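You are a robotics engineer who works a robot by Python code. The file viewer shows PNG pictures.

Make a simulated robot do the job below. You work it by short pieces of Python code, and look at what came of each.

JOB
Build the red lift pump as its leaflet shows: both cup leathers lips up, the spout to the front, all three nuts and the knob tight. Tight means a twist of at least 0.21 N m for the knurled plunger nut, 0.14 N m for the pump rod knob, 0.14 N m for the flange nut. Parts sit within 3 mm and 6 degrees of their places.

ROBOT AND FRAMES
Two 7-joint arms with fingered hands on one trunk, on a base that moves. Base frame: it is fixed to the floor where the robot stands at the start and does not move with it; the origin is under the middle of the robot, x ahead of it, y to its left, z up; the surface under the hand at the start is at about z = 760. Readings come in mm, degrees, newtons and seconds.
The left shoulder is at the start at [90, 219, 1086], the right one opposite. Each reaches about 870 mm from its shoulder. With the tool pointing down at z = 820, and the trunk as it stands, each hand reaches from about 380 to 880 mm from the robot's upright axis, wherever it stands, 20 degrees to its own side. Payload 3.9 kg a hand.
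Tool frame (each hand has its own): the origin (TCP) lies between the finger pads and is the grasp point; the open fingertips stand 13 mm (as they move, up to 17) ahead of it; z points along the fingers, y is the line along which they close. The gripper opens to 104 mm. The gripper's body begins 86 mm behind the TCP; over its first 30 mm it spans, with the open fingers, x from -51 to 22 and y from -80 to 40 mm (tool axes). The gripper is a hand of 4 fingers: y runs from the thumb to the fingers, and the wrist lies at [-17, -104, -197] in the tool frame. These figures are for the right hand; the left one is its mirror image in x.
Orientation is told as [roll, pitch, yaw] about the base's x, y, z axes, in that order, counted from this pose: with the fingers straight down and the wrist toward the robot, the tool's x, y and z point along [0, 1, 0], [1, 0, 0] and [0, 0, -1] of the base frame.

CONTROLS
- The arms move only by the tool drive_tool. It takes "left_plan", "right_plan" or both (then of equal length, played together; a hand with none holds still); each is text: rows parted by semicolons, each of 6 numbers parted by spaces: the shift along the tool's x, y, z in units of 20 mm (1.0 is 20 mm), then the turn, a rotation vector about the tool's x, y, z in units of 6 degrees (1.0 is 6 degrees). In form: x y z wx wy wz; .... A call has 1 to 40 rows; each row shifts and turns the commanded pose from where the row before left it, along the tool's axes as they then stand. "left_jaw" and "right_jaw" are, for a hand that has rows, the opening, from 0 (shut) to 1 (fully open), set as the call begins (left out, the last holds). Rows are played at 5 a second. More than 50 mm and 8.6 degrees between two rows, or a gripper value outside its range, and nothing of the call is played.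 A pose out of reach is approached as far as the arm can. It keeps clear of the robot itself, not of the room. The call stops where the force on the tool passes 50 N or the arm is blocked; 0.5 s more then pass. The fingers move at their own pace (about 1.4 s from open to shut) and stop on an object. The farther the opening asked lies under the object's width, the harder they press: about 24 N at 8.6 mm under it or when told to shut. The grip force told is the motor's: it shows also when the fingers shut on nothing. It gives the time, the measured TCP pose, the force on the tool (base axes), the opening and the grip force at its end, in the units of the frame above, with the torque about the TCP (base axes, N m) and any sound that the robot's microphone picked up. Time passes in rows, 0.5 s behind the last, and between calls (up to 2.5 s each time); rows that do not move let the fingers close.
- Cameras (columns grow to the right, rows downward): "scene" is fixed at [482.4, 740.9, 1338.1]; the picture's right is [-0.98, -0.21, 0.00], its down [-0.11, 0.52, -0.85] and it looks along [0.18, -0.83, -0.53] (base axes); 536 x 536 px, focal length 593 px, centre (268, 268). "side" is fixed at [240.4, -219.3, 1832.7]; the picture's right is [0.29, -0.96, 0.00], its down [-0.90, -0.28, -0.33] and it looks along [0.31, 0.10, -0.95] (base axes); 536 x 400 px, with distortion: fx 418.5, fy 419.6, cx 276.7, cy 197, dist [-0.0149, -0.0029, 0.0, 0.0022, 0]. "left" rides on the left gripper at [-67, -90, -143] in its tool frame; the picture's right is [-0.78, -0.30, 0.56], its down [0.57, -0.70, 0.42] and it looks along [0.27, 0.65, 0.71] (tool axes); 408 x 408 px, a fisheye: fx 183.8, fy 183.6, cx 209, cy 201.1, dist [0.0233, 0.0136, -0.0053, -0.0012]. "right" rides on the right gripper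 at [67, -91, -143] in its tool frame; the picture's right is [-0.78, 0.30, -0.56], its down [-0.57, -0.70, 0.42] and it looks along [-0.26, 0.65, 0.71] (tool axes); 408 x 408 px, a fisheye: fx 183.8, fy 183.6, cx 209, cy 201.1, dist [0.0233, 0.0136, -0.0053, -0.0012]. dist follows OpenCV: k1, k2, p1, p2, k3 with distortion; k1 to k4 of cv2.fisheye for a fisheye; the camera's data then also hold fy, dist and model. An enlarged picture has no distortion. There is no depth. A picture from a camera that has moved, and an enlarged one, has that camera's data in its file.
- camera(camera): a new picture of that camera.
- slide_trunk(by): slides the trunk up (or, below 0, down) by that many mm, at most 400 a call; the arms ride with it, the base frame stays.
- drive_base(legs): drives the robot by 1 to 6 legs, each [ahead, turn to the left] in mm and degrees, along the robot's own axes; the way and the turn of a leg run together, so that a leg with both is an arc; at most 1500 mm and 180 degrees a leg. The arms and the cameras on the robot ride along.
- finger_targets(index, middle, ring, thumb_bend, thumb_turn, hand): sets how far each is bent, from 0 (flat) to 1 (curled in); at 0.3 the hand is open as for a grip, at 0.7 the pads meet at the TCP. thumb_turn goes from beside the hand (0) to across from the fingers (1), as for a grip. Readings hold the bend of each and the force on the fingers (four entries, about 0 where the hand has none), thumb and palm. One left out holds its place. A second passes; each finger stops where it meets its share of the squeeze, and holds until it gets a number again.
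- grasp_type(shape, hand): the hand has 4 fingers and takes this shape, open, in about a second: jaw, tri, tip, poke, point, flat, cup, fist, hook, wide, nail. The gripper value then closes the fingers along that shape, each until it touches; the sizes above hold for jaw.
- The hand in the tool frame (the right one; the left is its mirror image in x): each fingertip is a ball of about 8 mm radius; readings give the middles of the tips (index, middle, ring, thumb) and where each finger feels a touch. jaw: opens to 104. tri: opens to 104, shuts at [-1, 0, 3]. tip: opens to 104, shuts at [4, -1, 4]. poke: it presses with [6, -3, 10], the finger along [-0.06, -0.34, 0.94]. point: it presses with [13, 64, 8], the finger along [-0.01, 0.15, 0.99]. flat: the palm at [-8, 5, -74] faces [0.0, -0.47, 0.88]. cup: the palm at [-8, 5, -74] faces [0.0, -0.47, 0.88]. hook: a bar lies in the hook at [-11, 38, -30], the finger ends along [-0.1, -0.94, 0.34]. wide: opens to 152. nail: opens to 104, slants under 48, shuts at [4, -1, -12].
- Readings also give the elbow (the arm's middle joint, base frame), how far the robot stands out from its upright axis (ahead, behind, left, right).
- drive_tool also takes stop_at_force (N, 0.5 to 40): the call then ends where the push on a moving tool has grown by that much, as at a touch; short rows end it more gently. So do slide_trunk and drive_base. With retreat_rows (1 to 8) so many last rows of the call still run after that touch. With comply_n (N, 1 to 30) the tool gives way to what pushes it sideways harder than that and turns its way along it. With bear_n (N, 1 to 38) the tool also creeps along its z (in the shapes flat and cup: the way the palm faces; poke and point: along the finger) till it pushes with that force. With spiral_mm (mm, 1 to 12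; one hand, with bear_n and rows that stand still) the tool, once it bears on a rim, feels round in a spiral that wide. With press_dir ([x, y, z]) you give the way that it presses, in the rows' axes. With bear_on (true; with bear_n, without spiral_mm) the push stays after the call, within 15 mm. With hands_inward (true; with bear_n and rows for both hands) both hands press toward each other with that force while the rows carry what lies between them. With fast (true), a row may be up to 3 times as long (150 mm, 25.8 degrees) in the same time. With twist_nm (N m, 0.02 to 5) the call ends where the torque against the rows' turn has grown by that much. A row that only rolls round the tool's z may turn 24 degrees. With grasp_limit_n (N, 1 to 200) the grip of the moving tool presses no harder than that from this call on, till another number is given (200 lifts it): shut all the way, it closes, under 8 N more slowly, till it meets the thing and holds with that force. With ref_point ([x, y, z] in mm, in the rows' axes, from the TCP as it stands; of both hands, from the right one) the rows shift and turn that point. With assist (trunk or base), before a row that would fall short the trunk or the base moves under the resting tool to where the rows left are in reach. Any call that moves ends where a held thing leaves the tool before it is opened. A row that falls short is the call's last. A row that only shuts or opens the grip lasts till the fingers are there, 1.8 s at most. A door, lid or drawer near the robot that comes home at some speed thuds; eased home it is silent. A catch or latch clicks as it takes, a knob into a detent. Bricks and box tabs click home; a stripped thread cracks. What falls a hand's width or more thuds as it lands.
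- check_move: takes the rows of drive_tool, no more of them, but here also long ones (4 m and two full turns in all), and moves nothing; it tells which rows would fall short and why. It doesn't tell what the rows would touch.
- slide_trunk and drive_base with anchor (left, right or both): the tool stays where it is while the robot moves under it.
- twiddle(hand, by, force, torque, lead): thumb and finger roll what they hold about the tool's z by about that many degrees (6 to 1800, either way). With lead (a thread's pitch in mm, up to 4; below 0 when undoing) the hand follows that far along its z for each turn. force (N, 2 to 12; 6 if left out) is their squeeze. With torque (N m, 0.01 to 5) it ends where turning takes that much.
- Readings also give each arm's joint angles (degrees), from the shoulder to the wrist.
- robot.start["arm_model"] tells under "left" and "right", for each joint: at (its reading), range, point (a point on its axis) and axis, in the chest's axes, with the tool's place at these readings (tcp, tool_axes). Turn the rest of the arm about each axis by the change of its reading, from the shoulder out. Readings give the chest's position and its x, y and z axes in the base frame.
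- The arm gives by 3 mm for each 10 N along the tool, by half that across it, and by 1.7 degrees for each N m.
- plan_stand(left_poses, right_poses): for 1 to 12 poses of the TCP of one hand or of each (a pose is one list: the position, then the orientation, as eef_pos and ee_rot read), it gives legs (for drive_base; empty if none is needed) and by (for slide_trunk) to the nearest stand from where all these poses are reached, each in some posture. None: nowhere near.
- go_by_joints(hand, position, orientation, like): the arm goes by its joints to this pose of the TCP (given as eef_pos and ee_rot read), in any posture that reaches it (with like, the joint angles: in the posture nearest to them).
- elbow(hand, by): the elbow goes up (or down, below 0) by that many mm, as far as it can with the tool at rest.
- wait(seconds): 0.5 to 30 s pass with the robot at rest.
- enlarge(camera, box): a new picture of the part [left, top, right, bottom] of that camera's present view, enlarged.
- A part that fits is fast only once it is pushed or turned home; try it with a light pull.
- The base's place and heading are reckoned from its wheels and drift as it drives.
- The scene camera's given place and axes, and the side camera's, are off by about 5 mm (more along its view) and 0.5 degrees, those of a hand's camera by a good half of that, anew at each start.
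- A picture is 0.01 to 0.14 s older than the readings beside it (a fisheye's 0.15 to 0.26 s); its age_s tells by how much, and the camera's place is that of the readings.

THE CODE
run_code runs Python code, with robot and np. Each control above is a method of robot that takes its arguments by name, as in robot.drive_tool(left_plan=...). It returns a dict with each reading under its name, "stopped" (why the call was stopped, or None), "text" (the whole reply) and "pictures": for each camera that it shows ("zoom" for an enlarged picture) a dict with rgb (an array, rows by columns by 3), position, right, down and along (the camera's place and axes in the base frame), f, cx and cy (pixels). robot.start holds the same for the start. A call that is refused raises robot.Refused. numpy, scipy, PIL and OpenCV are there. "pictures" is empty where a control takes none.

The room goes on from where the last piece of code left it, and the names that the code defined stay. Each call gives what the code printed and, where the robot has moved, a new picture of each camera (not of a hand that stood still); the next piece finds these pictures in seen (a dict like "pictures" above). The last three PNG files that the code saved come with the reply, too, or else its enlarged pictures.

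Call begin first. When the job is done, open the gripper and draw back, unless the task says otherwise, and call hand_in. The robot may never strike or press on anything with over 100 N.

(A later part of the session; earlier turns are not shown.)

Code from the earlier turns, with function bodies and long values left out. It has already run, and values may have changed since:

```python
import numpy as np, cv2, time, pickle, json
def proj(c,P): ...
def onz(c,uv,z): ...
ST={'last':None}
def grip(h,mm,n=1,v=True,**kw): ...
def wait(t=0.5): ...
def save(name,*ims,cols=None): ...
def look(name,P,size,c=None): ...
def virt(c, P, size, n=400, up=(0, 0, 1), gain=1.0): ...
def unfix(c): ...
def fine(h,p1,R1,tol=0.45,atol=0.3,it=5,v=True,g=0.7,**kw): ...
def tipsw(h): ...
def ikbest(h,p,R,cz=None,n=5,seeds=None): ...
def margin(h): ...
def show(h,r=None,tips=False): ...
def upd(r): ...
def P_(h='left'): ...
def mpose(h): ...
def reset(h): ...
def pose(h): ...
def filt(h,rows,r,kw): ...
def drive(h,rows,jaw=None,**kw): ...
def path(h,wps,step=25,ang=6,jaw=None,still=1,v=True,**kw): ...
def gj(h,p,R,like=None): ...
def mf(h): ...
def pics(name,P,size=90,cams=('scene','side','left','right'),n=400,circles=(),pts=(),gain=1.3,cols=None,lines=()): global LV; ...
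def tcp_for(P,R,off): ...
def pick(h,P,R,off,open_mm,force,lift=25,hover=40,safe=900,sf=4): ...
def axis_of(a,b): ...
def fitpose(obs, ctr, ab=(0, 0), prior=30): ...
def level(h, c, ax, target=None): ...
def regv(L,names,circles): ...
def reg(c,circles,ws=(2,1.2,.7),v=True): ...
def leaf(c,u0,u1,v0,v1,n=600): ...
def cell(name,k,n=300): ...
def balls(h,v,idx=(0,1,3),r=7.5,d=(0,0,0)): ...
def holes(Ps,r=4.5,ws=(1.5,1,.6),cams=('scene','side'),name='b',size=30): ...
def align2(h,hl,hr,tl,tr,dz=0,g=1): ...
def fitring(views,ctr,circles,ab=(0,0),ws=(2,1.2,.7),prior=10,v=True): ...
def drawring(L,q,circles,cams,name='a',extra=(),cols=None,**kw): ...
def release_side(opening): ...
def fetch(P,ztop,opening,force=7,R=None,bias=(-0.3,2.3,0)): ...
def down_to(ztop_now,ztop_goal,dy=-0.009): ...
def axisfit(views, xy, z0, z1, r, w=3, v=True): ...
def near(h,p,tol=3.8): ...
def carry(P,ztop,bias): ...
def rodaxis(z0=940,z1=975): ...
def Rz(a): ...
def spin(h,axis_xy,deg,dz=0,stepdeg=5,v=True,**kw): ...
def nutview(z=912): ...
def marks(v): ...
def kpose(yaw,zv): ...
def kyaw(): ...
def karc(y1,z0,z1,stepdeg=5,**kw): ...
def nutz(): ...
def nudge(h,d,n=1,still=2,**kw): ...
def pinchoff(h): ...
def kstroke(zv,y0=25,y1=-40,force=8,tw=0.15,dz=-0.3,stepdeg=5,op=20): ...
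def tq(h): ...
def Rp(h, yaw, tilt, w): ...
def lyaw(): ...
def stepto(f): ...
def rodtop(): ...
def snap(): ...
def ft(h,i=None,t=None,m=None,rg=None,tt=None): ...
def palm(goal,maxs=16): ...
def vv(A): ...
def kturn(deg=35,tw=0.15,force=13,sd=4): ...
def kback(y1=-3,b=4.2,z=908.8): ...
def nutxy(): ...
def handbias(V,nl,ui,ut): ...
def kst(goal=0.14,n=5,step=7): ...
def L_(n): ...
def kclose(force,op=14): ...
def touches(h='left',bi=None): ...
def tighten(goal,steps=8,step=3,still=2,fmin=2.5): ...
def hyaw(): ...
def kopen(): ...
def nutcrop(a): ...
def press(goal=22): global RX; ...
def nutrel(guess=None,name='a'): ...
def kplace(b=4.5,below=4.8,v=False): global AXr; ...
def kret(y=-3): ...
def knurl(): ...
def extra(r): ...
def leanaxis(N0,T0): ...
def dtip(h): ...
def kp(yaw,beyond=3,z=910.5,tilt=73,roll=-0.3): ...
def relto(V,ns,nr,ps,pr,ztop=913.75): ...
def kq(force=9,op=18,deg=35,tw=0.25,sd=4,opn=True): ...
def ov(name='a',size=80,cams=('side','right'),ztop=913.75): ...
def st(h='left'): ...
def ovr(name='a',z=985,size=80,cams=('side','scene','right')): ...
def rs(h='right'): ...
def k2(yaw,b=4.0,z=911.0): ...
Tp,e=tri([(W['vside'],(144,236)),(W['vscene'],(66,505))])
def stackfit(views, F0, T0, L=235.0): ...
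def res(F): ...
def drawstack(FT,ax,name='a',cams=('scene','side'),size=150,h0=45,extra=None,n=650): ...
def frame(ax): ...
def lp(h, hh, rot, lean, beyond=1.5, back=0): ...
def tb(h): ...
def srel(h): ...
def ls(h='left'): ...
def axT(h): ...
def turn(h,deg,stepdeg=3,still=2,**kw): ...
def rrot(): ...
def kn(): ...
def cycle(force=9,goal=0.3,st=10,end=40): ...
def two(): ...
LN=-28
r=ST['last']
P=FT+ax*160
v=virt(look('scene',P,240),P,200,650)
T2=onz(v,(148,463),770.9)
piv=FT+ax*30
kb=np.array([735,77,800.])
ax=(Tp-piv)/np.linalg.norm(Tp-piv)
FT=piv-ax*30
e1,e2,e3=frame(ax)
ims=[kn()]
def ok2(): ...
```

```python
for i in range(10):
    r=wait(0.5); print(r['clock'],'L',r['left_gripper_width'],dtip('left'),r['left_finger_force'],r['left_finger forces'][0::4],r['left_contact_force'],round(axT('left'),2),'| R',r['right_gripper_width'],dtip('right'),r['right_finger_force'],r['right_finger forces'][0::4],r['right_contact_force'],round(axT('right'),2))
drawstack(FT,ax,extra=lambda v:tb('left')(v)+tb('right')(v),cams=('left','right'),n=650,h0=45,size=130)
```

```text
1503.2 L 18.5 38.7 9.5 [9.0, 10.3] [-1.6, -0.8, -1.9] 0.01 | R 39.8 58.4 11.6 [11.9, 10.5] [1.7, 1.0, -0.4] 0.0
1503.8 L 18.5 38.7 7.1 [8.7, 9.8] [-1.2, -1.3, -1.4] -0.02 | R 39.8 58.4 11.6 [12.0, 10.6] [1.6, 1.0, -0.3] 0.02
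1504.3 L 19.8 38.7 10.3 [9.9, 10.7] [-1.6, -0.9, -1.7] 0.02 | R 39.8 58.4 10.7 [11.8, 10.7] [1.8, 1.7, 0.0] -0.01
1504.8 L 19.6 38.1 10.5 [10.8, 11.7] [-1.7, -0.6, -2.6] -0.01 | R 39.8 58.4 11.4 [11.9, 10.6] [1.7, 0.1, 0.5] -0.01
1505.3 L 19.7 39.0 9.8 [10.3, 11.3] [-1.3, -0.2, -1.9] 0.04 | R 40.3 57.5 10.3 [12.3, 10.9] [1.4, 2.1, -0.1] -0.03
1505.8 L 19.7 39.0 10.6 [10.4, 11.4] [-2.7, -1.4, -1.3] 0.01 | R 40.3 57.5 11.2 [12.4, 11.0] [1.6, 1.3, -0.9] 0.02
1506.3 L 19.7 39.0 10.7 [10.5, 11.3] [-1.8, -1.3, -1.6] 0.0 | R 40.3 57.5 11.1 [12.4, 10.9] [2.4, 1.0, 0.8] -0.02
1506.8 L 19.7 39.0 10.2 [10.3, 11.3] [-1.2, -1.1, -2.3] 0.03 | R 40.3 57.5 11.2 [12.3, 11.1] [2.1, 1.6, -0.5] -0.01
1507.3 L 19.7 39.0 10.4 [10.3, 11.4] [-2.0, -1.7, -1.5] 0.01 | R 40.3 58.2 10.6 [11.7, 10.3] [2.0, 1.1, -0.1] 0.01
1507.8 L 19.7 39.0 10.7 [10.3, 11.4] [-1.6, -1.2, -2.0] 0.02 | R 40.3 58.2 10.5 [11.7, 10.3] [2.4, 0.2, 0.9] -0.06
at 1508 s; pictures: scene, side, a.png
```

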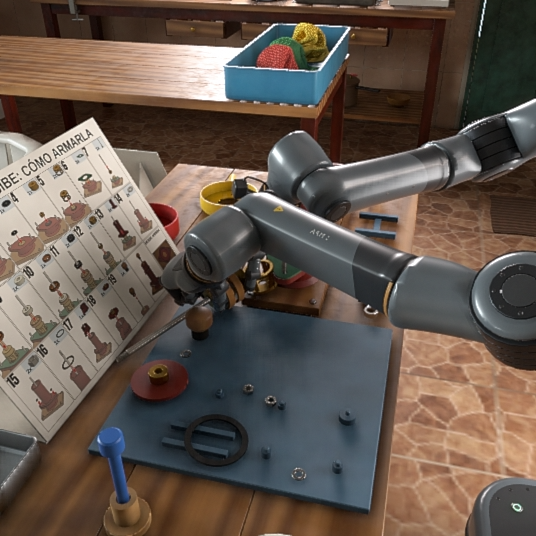

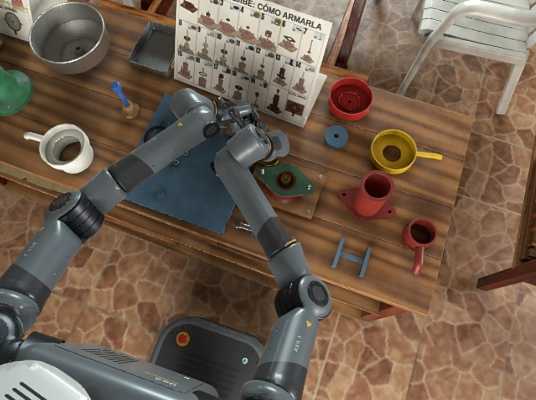

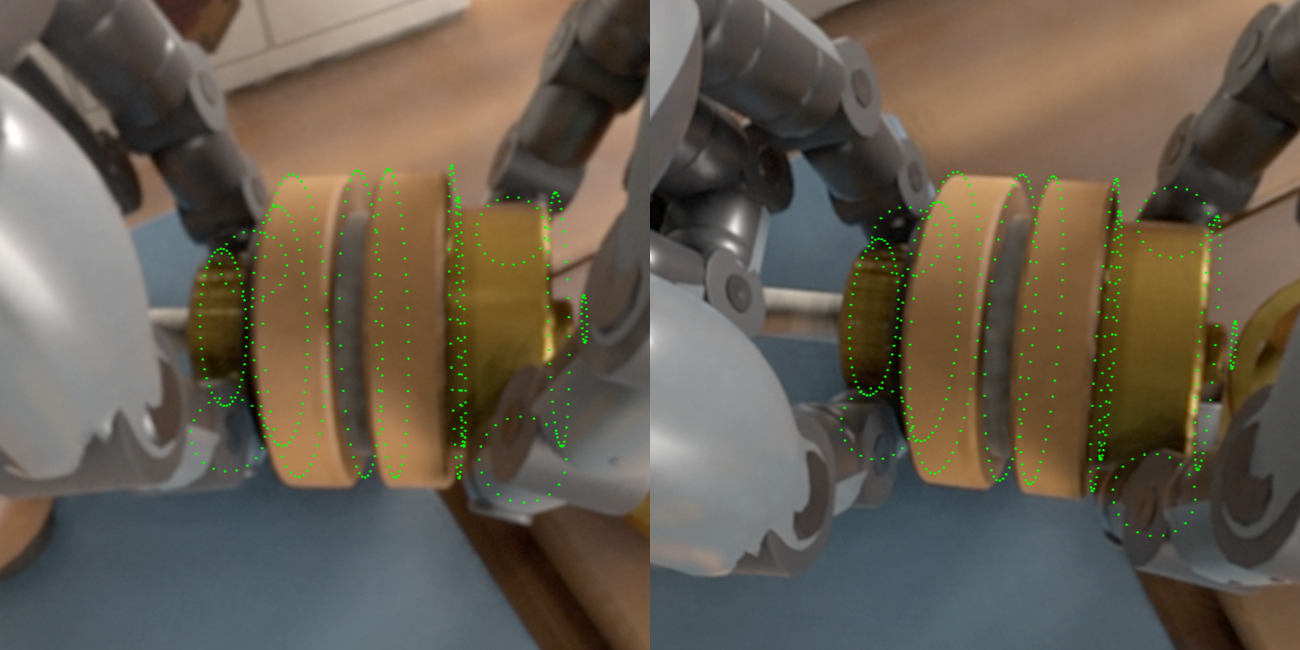

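```python
FT=FT+e1*2.3-e2*1.5
def ok2():
    r=ST['last']; return (not r['stopped']) and r['left_finger forces'][0]>6 and r['left_finger forces'][4]>6 and dtip('left')>34 and np.linalg.norm(r['left_mean force'])<9 and dtip('right')>54
ims=[kn()]
while rrot()<39 and ok2() and axT('left')<0.3:
    turn('right',5,stepdeg=5); two()
ims.append(kn()); save('b',*ims)
drawstack(FT,ax,extra=lambda v:tb('left')(v)+tb('right')(v),cams=('left','right'),n=650,h0=45,size=130)
```

```text
rot=17 TL=0.155 TR=-0.097 | L w=19.7 d=39.0 [11.2, 10.8] F=[-2.8 -1.6 -1.5] | R w=40.0 d=58.2 [11.3, 10.2] F=[2.6 1.  0.2] 
rot=22 TL=0.178 TR=-0.194 | L w=19.8 d=39.0 [11.9, 10.9] F=[-2.4 -0.4 -2. ] | R w=39.8 d=58.2 [11.4, 10.0] F=[2.5 1.  0.2] 
rot=27 TL=0.011 TR=-0.068 | L w=19.3 d=34.0 [8.3, 8.6] F=[-0.6  0.2 -1.4] | R w=33.3 d=52.6 [7.4, 6.4] F=[0.3 0.1 0.1]
at 1510 s; pictures: scene, right, side, b.png, a.png
```

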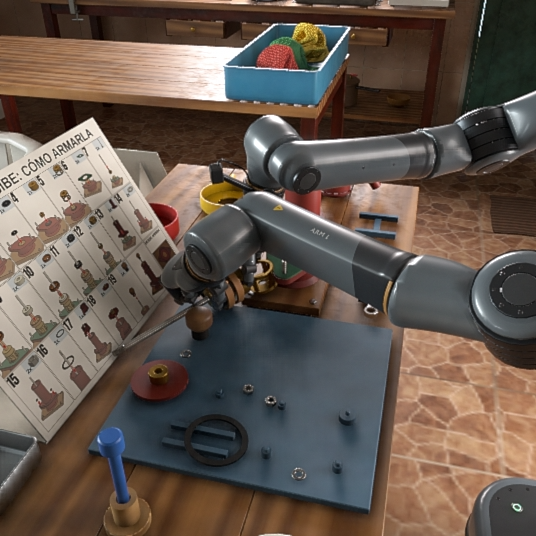

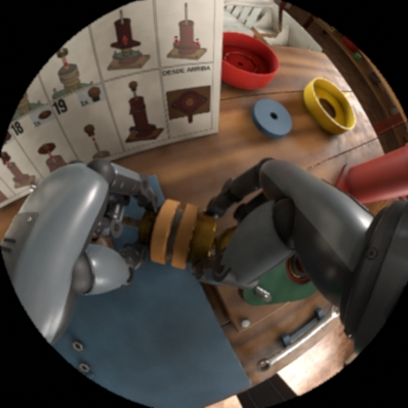

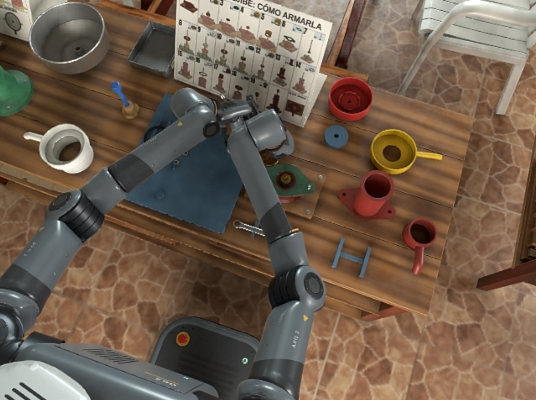

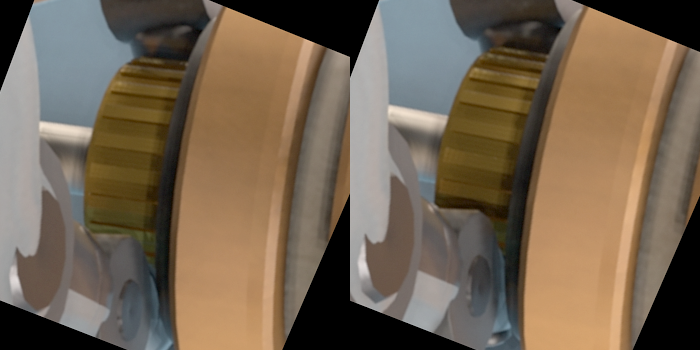

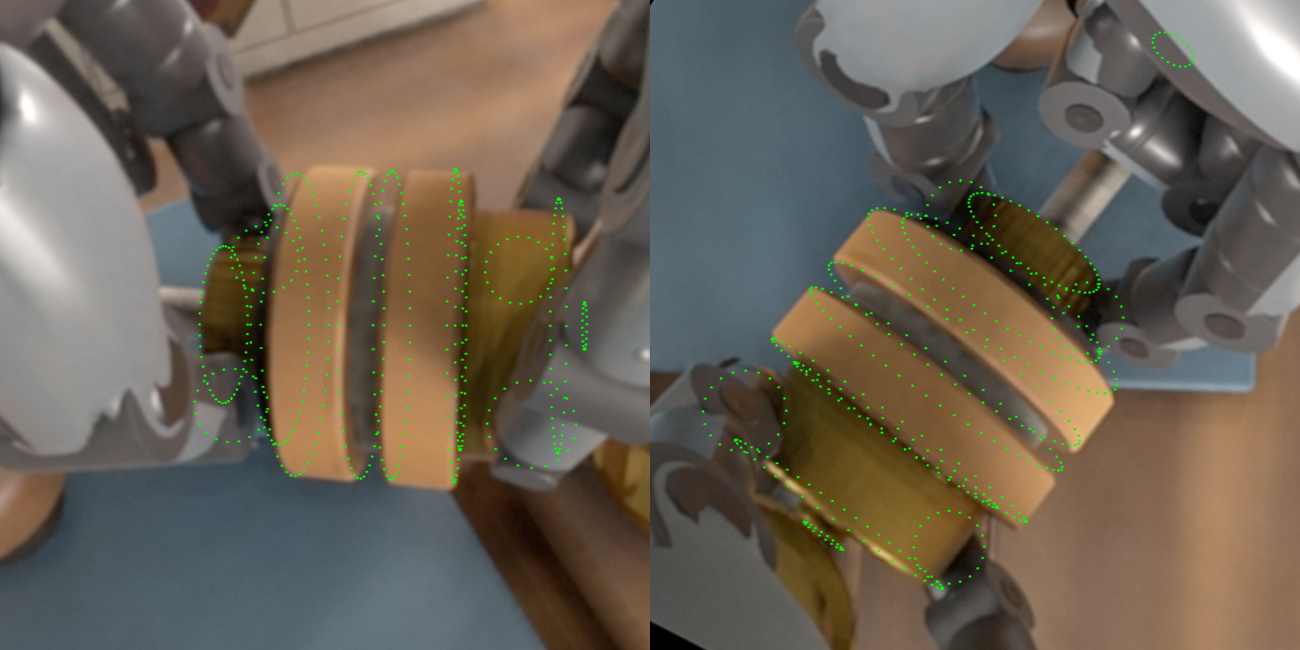

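```python
from scipy.optimize import minimize
from scipy.ndimage import gaussian_filter, map_coordinates
def stackpts(F,a,C):
    a1,a2,a3=frame(a); P=[];Nn=[]
    for r,h in [(30,19.6),(30,31),(30,37.6),(30,50),(23.7,0.5),(16,65.5)]:
        c=F+a1*h; v=C-c; v-=a1*(v@a1); v/=np.linalg.norm(v); w=np.cross(a1,v)
        t=np.radians(np.linspace(-60,60,21)); P.append(c+r*(np.cos(t)[:,None]*v+np.sin(t)[:,None]*w)); Nn.append(np.tile(a1,(21,1)))
    for r,h0,h1,n in [(30,21,30,12),(30,39,49,12),(24,3,16,10),(5,70,85,10)]:
        for h in np.linspace(h0,h1,n):
            c=F+a1*h; v=C-c; v-=a1*(v@a1); D=np.linalg.norm(v); v/=D; w=np.cross(a1,v); s=r/D
            for sg in (1,-1):
                nn=s*v+sg*np.sqrt(1-s*s)*w; P.append((c+r*nn)[None]); Nn.append(nn[None])
    return np.vstack(P),np.vstack(Nn)
def refit(cams=('left','right'),tip=True):
    global FT,ax,e1,e2,e3
    P0=FT+ax*38; Vs=[look(c,P0,120) for c in cams]
    def mk(x):
        a=ax+e2*np.radians(x[2]); a/=np.linalg.norm(a); return P0+e1*x[0]+e2*x[1]-a*38,a
    x=np.zeros(3)
    for sg,dl in ((1.6,1.5),(0.6,0.6)):
        Is=[]
        for v in Vs:
            pxmm=v['f']/np.linalg.norm(P0-v['position']); Is.append(gaussian_filter(np.sqrt(v['rgb'].astype(float)),(sg*pxmm/1.5,sg*pxmm/1.5,0)))
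        def cost(x):
            F,a=mk(x); s=0
            for v,I in zip(Vs,Is):
                P,Nn=stackpts(F,a,v['position']); u1=proj(v,P+Nn*dl)-.5; u2=proj(v,P-Nn*dl)-.5
                d=np.array([map_coordinates(I[...,k],u1[:,::-1].T,order=1)-map_coordinates(I[...,k],u2[:,::-1].T,order=1) for k in range(3)])
                s+=np.sqrt(np.linalg.norm(d,axis=0)).mean()
            return -s
        if sg>1:
            G=[(cost([a,b,c]),a,b,c) for a in (-3,0,3) for b in (-3,0,3) for c in (-5,0,5)]; x=np.array(min(G)[1:],float)
        x=minimize(cost,x,method='Nelder-Mead',options=dict(initial_simplex=x+np.vstack([np.zeros(3),np.eye(3)*dl]),xatol=.05,fatol=1e-4)).x
    FT,ax=mk(x); e1,e2,e3=frame(ax); print('refit',x.round(1),FT.round(1),ax.round(3))
grip('right',59,n=3,v=False)
grip('left',40,n=3,v=False)
turn('right',12-rrot(),stepdeg=6,still=1)
refit()
drawstack(FT,ax,extra=lambda v:tb('left')(v)+tb('right')(v),cams=('left','right'),n=650,h0=45,size=130)
drawstack(FT,ax,cams=('scene',),n=650,h0=160,size=200,name='b')
```

```text
refit [-1.8 -0.2 -5.8] [700.7 -32.4 810.4] [ 0.49  0.85 -0.17]
at 1516 s; pictures: scene, right, left, side, a.png, b.png
```

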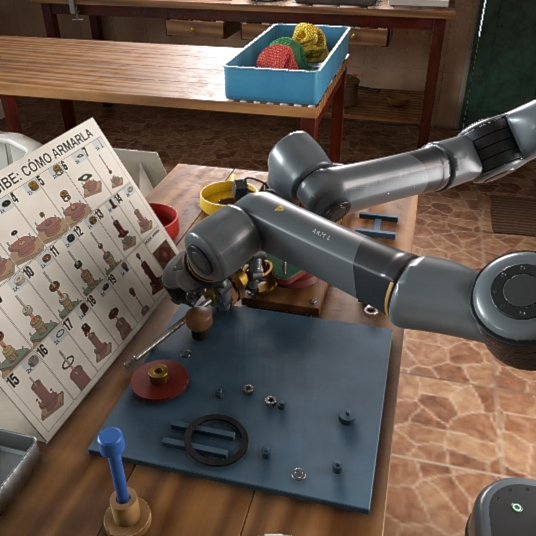

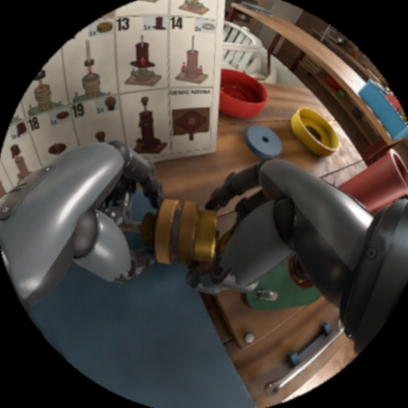

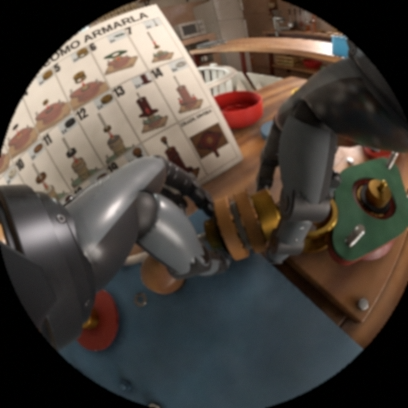

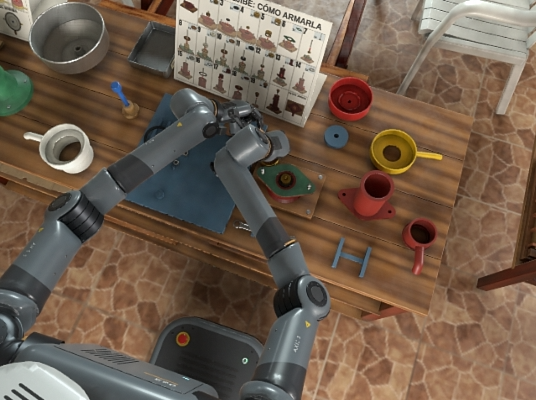

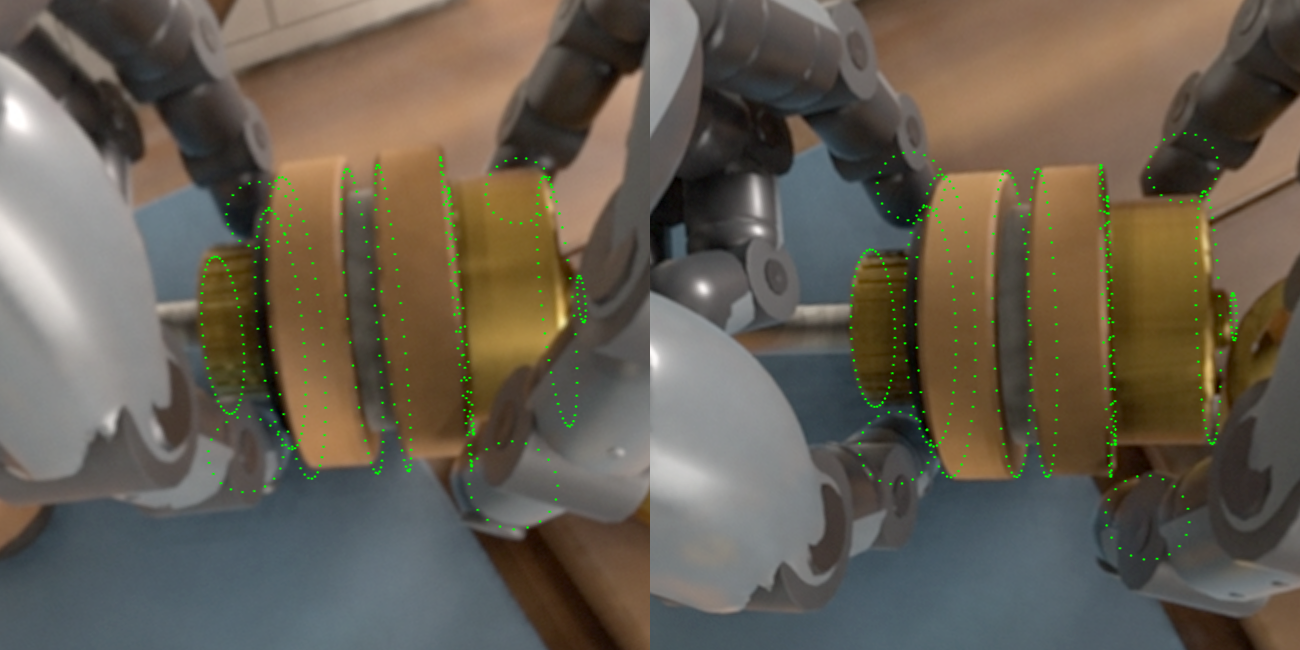

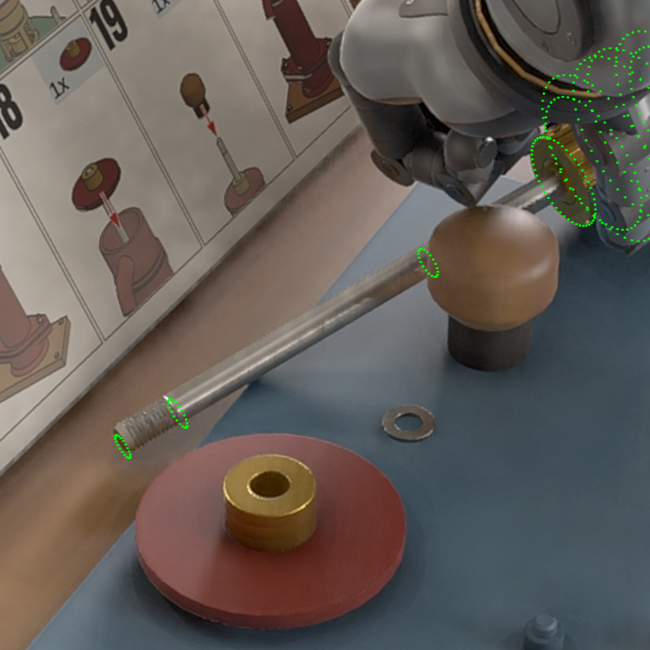

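```python
def regrip(fl=12,fr=12,yaw=2.0,hl=62.8):
    global FT,ax,e1,e2,e3
    P0=FT+ax*38; ax=ax+e2*np.radians(yaw); ax/=np.linalg.norm(ax); FT=P0-ax*38; e1,e2,e3=frame(ax)
    p,R=lp('right',7,12,LN,beyond=3.0); path('right',[(p+e2*1.5,R)],step=5,ang=3,still=1,v=False)
    path('left',[lp('left',hl,-3,12,beyond=3.5)],step=5,ang=3,still=1,v=False)
    grip('left',16,n=4,v=False,grasp_limit_n=fl)
    grip('right',32,n=4,v=False,grasp_limit_n=fr); two(); print(ST['last']['left_finger forces'],srel('left'),srel('right'))
regrip()
ims=[kn()]
if ok2():
    turn('right',8,stepdeg=8); two()
while rrot()<39 and ok2() and axT('left')<0.3:
    turn('right',4,stepdeg=4); two()
ims.append(kn()); save('b',*ims)
drawstack(FT,ax,extra=lambda v:tb('left')(v)+tb('right')(v),cams=('left','right'),n=650,h0=45,size=130)
```

```text
rot=12 TL=0.076 TR=-0.037 | L w=23.6 d=45.5 [0.1, 0.1] F=[-0.3 -0.1  1.4] | R w=41.0 d=58.8 [11.2, 9.2] F=[ 0.9 -1.1  0. ] 
[0.1, 0.1, 0.1, 0.1, 0.1, 0.1] [[62.7, 22.5, -3.2], [63.1, -22.9, -5.0]] [[7.4, 26.7, -8.2], [8.0, -30.8, 3.8]]
at 1522 s; pictures: scene, right, left, side, b.png, a.png
```

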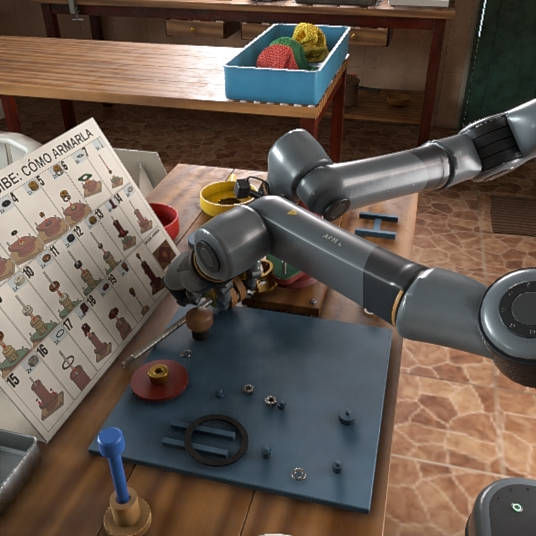

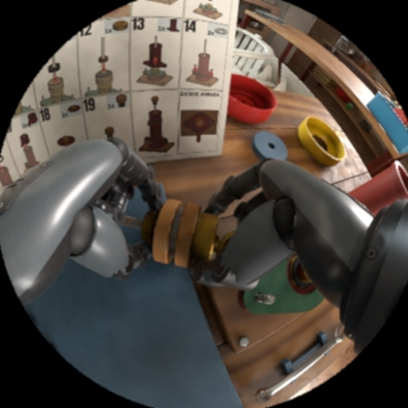

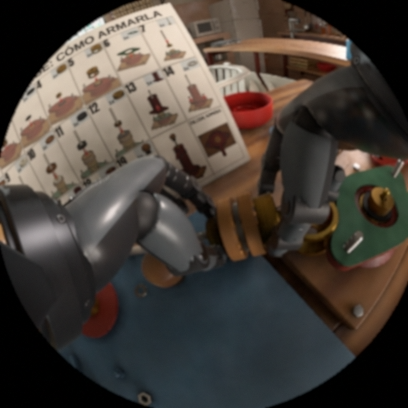

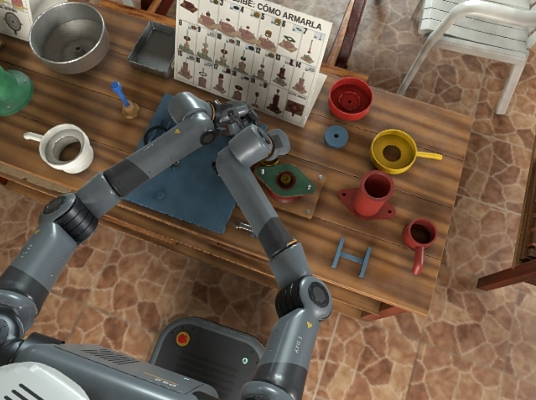

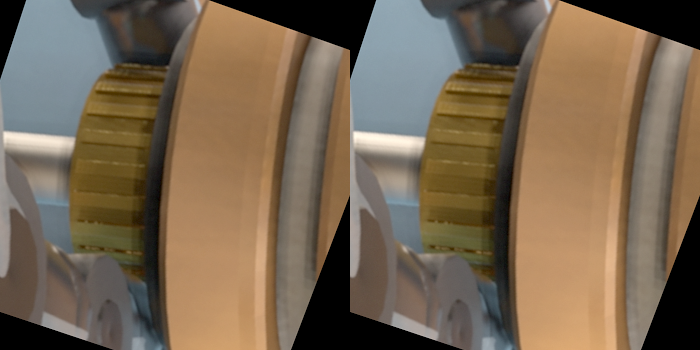

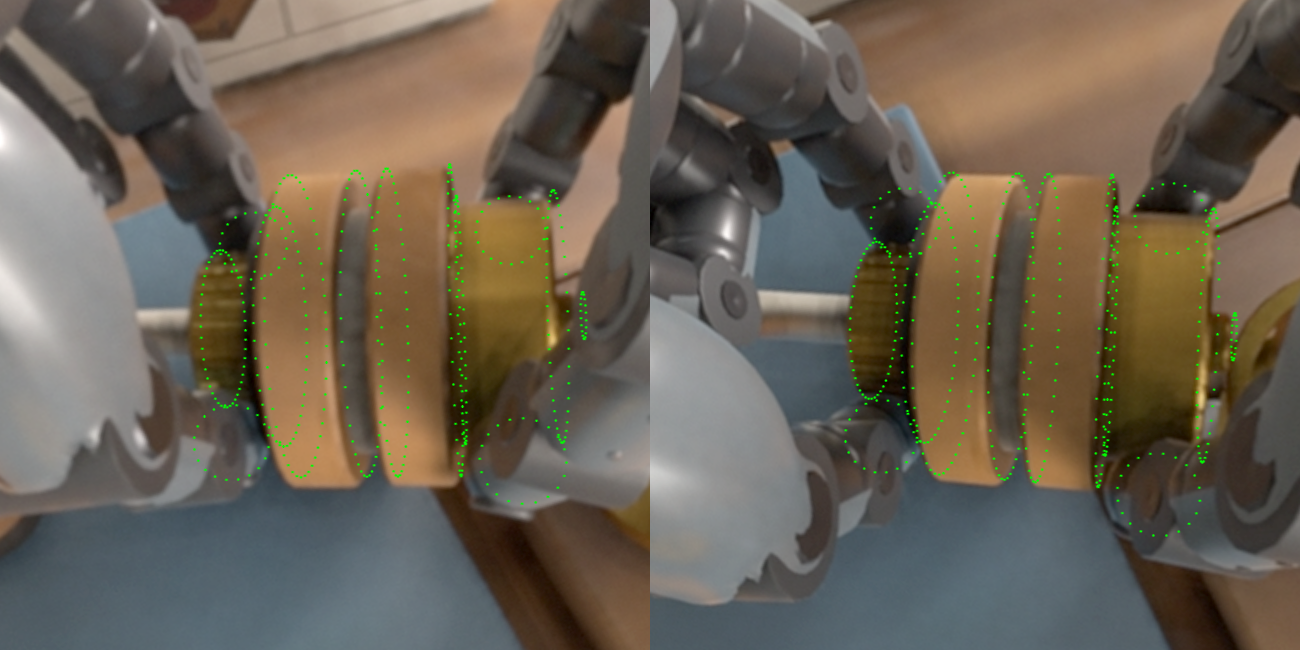

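```python
for i in range(4):
    r=wait(0.5); print(r['clock'],'L',r['left_gripper_width'],dtip('left'),r['left_finger_force'],r['left_bend'],r['left_finger forces'],r['left_contact_force'],round(axT('left'),2),'| R',r['right_gripper_width'],dtip('right'),r['right_finger_force'],r['right_finger forces'][0::4],r['right_contact_force'],round(axT('right'),2))
```

```text
1522.8 L 24.4 39.5 12.4 [0.62, 0.97, 0.99, 0.6, 1.0] [11.2, 0.0, 0.0, 0.1, 10.9, 0.1] [0.1, 0.4, -0.1] 0.03 | R 40.8 58.8 11.8 [11.0, 9.7] [0.9, -1.1, 0.3] -0.05
1523.3 L 23.6 39.2 11.8 [0.62, 1.0, 1.0, 0.6, 1.0] [11.5, 0.1, 0.0, 0.0, 12.1, 0.0] [-0.4, -1.0, 1.6] 0.02 | R 40.8 58.8 12.0 [11.3, 9.8] [0.7, -1.8, -0.8] -0.05
1523.8 L 23.6 39.2 12.2 [0.62, 1.0, 1.0, 0.6, 1.0] [11.5, 0.0, 0.1, 0.0, 12.1, 0.1] [0.1, 0.3, 1.7] 0.04 | R 40.8 58.8 13.1 [11.3, 9.8] [0.7, -1.9, 0.2] -0.02
1524.3 L 23.6 39.2 12.2 [0.62, 1.0, 1.0, 0.6, 1.0] [11.5, 0.1, 0.0, 0.0, 12.1, 0.0] [-0.3, 0.5, 1.4] 0.03 | R 40.8 58.8 12.0 [11.2, 9.8] [1.5, -1.5, -0.2] -0.07
at 1524 s; pictures: scene, side
```

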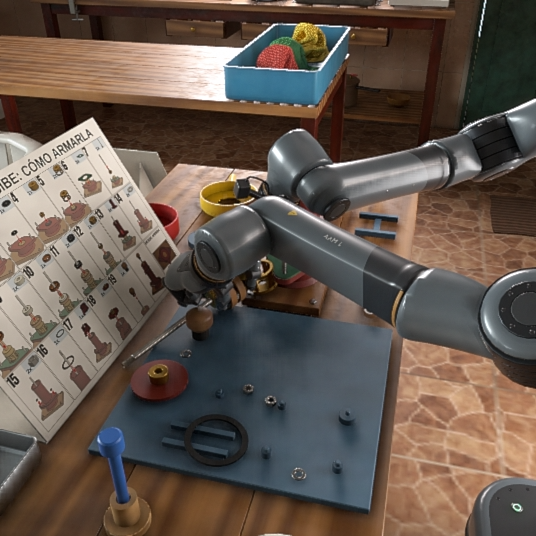

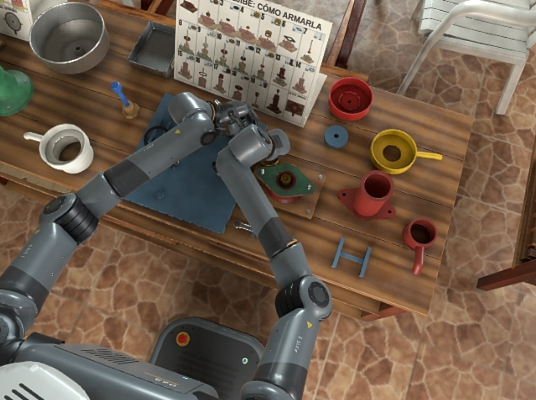

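```python
ims=[kn()]
turn('right',8,stepdeg=8); two()
while rrot()<39 and ok2() and axT('left')<0.3:
    turn('right',4,stepdeg=4); two()
ims.append(kn()); save('b',*ims)
drawstack(FT,ax,extra=lambda v:tb('left')(v)+tb('right')(v),cams=('left','right'),n=650,h0=45,size=130)
```

```text
rot=20 TL=0.163 TR=-0.207 | L w=23.2 d=40.5 [13.0, 12.9] F=[0.4 0.  1.8] | R w=40.8 d=58.8 [11.8, 9.7] F=[ 1.3 -1.3  0.2] 
rot=24 TL=0.103 TR=-0.241 | L w=23.3 d=40.0 [13.3, 12.7] F=[ 0.2 -0.   1.1] | R w=40.8 d=58.8 [11.8, 10.2] F=[ 1.3 -1.4  0.2] 
rot=28 TL=0.150 TR=-0.349 | L w=23.6 d=38.7 [13.7, 12.7] F=[ 0.5 -0.3  1.5] | R w=40.9 d=58.8 [12.6, 10.2] F=[ 2.  -1.1  0.4] 
rot=32 TL=0.199 TR=-0.270 | L w=23.7 d=40.4 [13.5, 12.2] F=[-0.2 -0.   1.1] | R w=40.8 d=58.8 [12.9, 10.2] F=[ 2.1 -1.4 -0.1] 
rot=36 TL=0.116 TR=-0.167 | L w=23.6 d=40.7 [12.2, 10.1] F=[ 0.5  0.1 -1.2] | R w=41.1 d=59.1 [12.2, 10.5] F=[ 1.4 -1.5  0.2] 
rot=40 TL=0.011 TR=-0.042 | L w=18.7 d=38.1 [3.3, 3.6] F=[-1.  -0.6 -2. ] | R w=36.8 d=51.7 [10.8, 9.7] F=[ 1.  -0.3  0.2]
at 1529 s; pictures: scene, right, left, side, b.png, a.png
```

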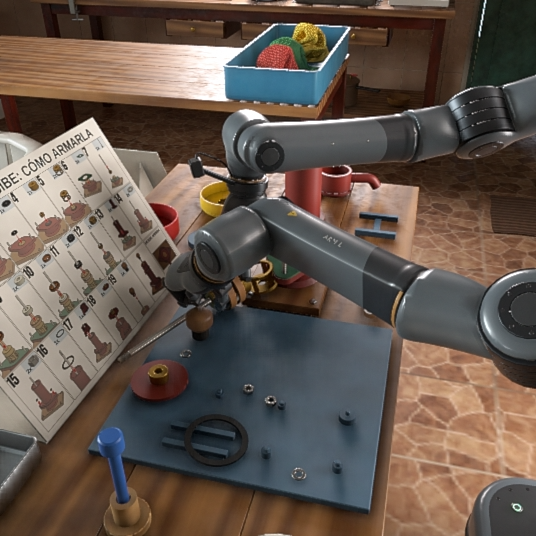

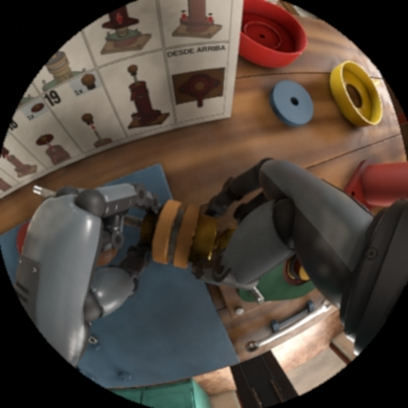

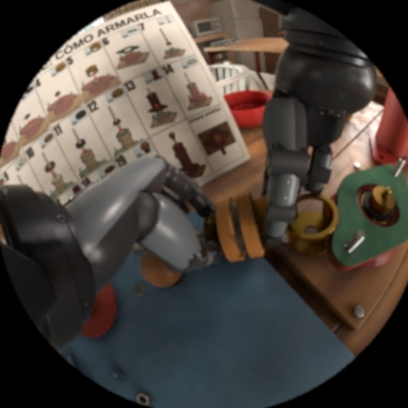

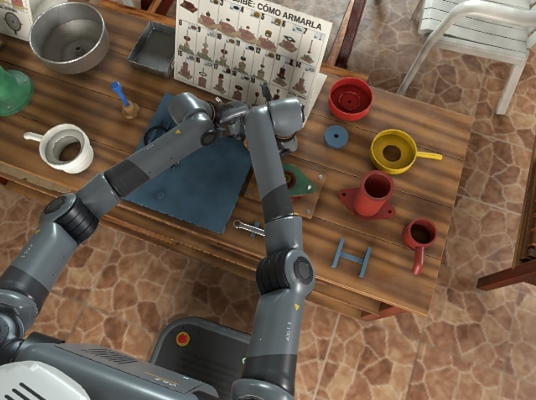

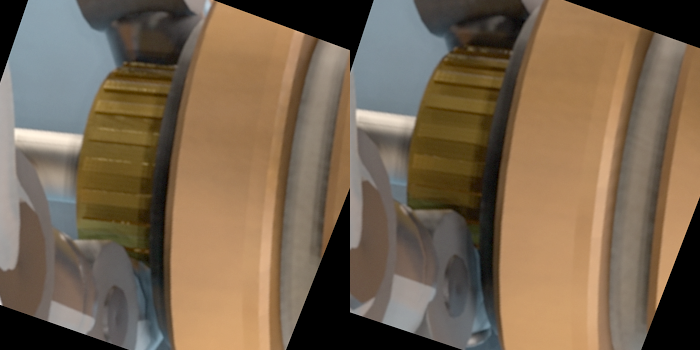

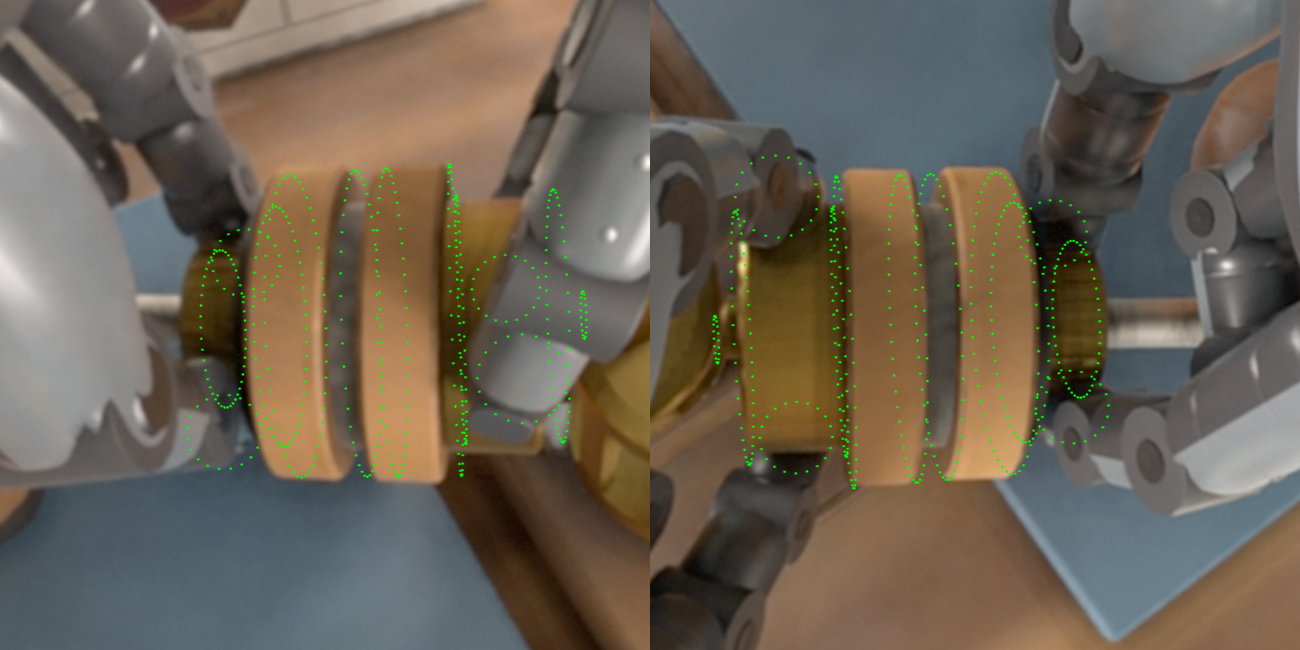

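```python
def firm():
    for i in range(5):
        wait(0.5)
        if ok2(): return True
    return False
def full(fl=13,fr=13,goal=0.3,first=10,stp=4,hl=62.8):
    grip('right',59,n=3,v=False)
    grip('left',40,n=3,v=False)
    turn('right',12-rrot(),stepdeg=6,still=1)
    refit(); yaw=np.clip(np.degrees(np.arctan2(ax[1],ax[0]))-57.5,-2.5,2.5)
    regrip(fl,fr,yaw,hl)
    if not firm(): two(); print('not firm'); return 0
    two(); best=0
    turn('right',first,stepdeg=5); two(); best=axT('left')
    while rrot()<39 and ok2() and axT('left')<goal:
        turn('right',stp,stepdeg=stp); two(); best=max(best,axT('left'))
    return best
for k in range(2):
    b=full(); print('best',round(b,3))
    if b>=0.3 or b==0: break
drawstack(FT,ax,extra=lambda v:tb('left')(v)+tb('right')(v),cams=('left','right'),n=650,h0=45,size=130)
```

```text
refit [ 0.7  4.  -1.5] [704.2 -33.8 810.3] [ 0.5   0.85 -0.17]
rot=12 TL=-0.064 TR=0.021 | L w=20.3 d=37.0 [12.3, 10.6] F=[ 1.1 -0.7  2.9] | R w=43.4 d=57.7 [12.8, 11.2] F=[ 0.7 -0.9  0. ] 
[12.3, 0.0, 0.0, 0.1, 10.6, 0.0] [[62.7, 17.7, -1.9], [63.1, -19.2, -4.7]] [[8.3, 27.9, -8.6], [7.3, -28.2, 4.9]]
rot=12 TL=-0.048 TR=0.022 | L w=21.4 d=37.0 [14.0, 12.0] F=[ 1.3 -0.1  2.9] | R w=43.4 d=57.7 [12.6, 11.1] F=[ 0.2 -2.2 -0.1] 
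rot=22 TL=0.013 TR=-0.119 | L w=20.4 d=34.9 [12.5, 11.4] F=[ 0.9 -0.5  3.3] | R w=42.7 d=58.9 [13.7, 11.2] F=[ 2.6 -1.4 -0.1] 
rot=26 TL=0.112 TR=-0.229 | L w=19.9 d=34.9 [11.8, 10.1] F=[ 1.2 -0.9  3.9] | R w=42.7 d=58.3 [14.3, 11.3] F=[ 3.  -1.7  0.3] 
rot=30 TL=0.185 TR=-0.287 | L w=19.6 d=34.9 [11.6, 10.7] F=[ 1.  -0.9  3.5] | R w=42.4 d=58.1 [14.2, 11.0] F=[ 2.6 -1.9  0.6] 
rot=34 TL=0.225 TR=-0.298 | L w=19.6 d=37.2 [12.3, 10.7] F=[ 1.2 -0.8  2.8] | R w=41.6 d=58.1 [13.8, 11.5] F=[ 2.3 -1.6 -0.3] 
rot=38 TL=0.228 TR=-0.314 | L w=19.6 d=37.2 [12.3, 11.4] F=[ 0.7 -0.6  2.2] | R w=41.6 d=58.9 [13.9, 11.3] F=[ 2.1 -1.8  0.4] 
rot=42 TL=-0.061 TR=-0.087 | L w=21.0 d=42.2 [0.1, 0.0] F=[-0.1  0.   2.6] | R w=42.1 d=58.5 [15.1, 10.3] F=[ 1.7 -0.8  0. ] 
best 0.228
refit [-2.8  0.2 -0.8] [702.2 -35.8 810.8] [ 0.52  0.84 -0.17]
rot=12 TL=0.001 TR=0.004 | L w=17.1 d=32.4 [1.9, 2.4] F=[-0.1 -0.1  0. ] | R w=42.6 d=57.8 [13.1, 10.3] F=[ 2.  -0.6  0. ] 
[1.9, 0.0, 0.2, 0.0, 2.4, 0.0] [[61.1, 14.9, -10.2], [62.0, -17.5, -11.8]] [[7.4, 28.3, -8.7], [7.4, -28.3, 2.8]]
rot=12 TL=0.040 TR=-0.013 | L w=15.7 d=33.2 [1.1, 0.8] F=[0.  0.5 0. ] | R w=42.6 d=58.6 [13.2, 10.8] F=[ 2.4 -0.5 -0. ] 
not firm
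best 0
at 1560 s; pictures: scene, right, left, side, a.png
```

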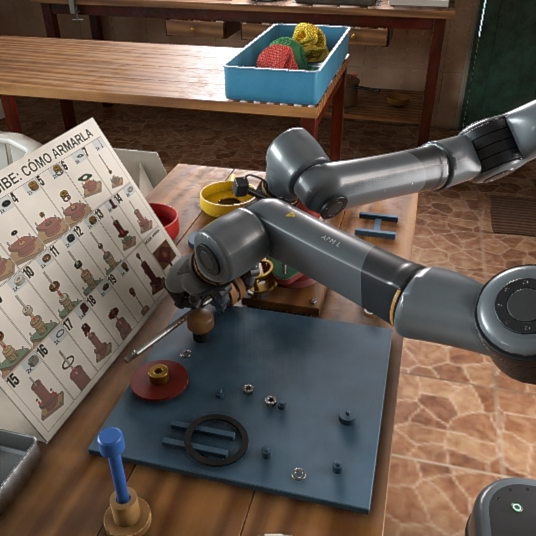

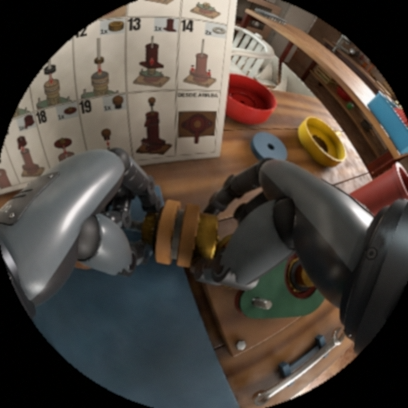

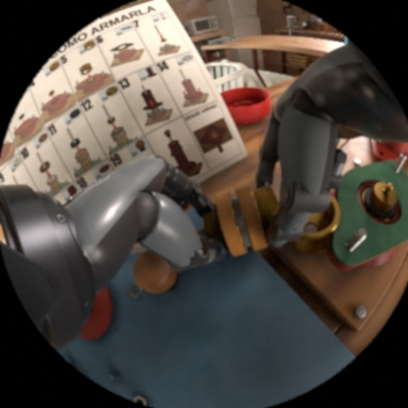

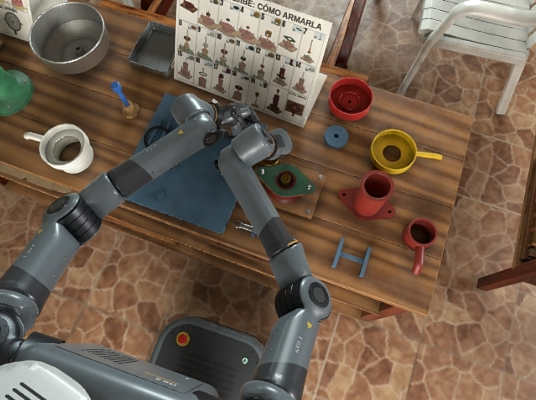

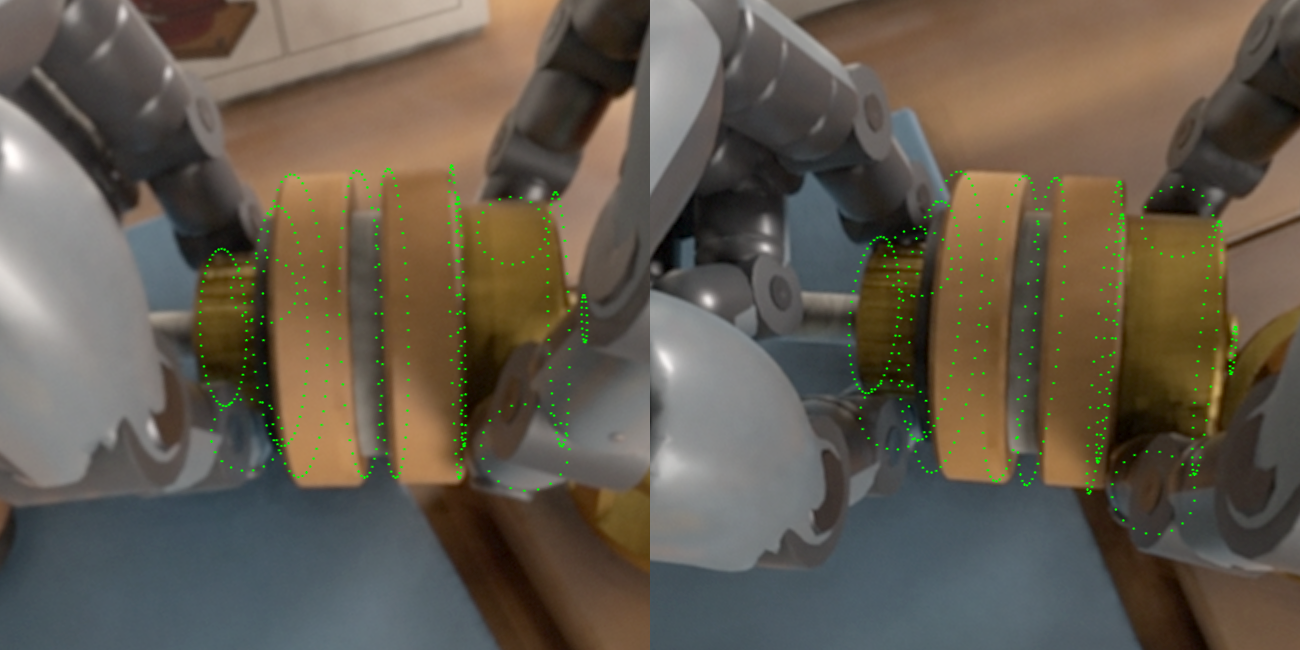

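```python
r=wait(0.5); print(r['text'][:900]); print(extra(r))
print('cmd',pose('left')[0],'meas',mpose('left')[0],'target',lp('left',62.8,-3,12,beyond=3.5)[0])
print('cmd',pose('right')[0],'meas',mpose('right')[0])
print([k for k in ST if k!='last'])
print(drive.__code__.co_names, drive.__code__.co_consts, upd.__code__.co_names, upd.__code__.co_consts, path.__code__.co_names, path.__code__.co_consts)
```

```text
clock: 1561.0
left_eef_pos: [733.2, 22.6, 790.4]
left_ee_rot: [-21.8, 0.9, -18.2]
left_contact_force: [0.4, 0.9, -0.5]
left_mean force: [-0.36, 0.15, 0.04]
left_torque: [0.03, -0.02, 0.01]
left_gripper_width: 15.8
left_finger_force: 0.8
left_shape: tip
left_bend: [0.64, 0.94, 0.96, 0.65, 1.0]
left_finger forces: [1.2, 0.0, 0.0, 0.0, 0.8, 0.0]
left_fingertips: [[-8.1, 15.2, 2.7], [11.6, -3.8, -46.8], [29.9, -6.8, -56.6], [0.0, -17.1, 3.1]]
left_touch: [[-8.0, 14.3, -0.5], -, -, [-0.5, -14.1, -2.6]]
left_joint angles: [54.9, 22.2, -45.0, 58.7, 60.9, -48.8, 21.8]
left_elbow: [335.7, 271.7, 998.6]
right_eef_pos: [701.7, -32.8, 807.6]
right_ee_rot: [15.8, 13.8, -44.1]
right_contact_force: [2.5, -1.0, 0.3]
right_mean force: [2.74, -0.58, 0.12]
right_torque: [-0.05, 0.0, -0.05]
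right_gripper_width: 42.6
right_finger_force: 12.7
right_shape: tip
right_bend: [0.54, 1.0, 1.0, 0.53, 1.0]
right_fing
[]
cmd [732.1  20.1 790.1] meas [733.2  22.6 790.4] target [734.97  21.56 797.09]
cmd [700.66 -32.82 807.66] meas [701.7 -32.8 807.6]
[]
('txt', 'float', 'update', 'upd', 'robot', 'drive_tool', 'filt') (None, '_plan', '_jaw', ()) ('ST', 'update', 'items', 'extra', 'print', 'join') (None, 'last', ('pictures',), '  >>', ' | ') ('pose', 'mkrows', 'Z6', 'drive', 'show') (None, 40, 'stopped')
at 1561 s; pictures: scene, side
```

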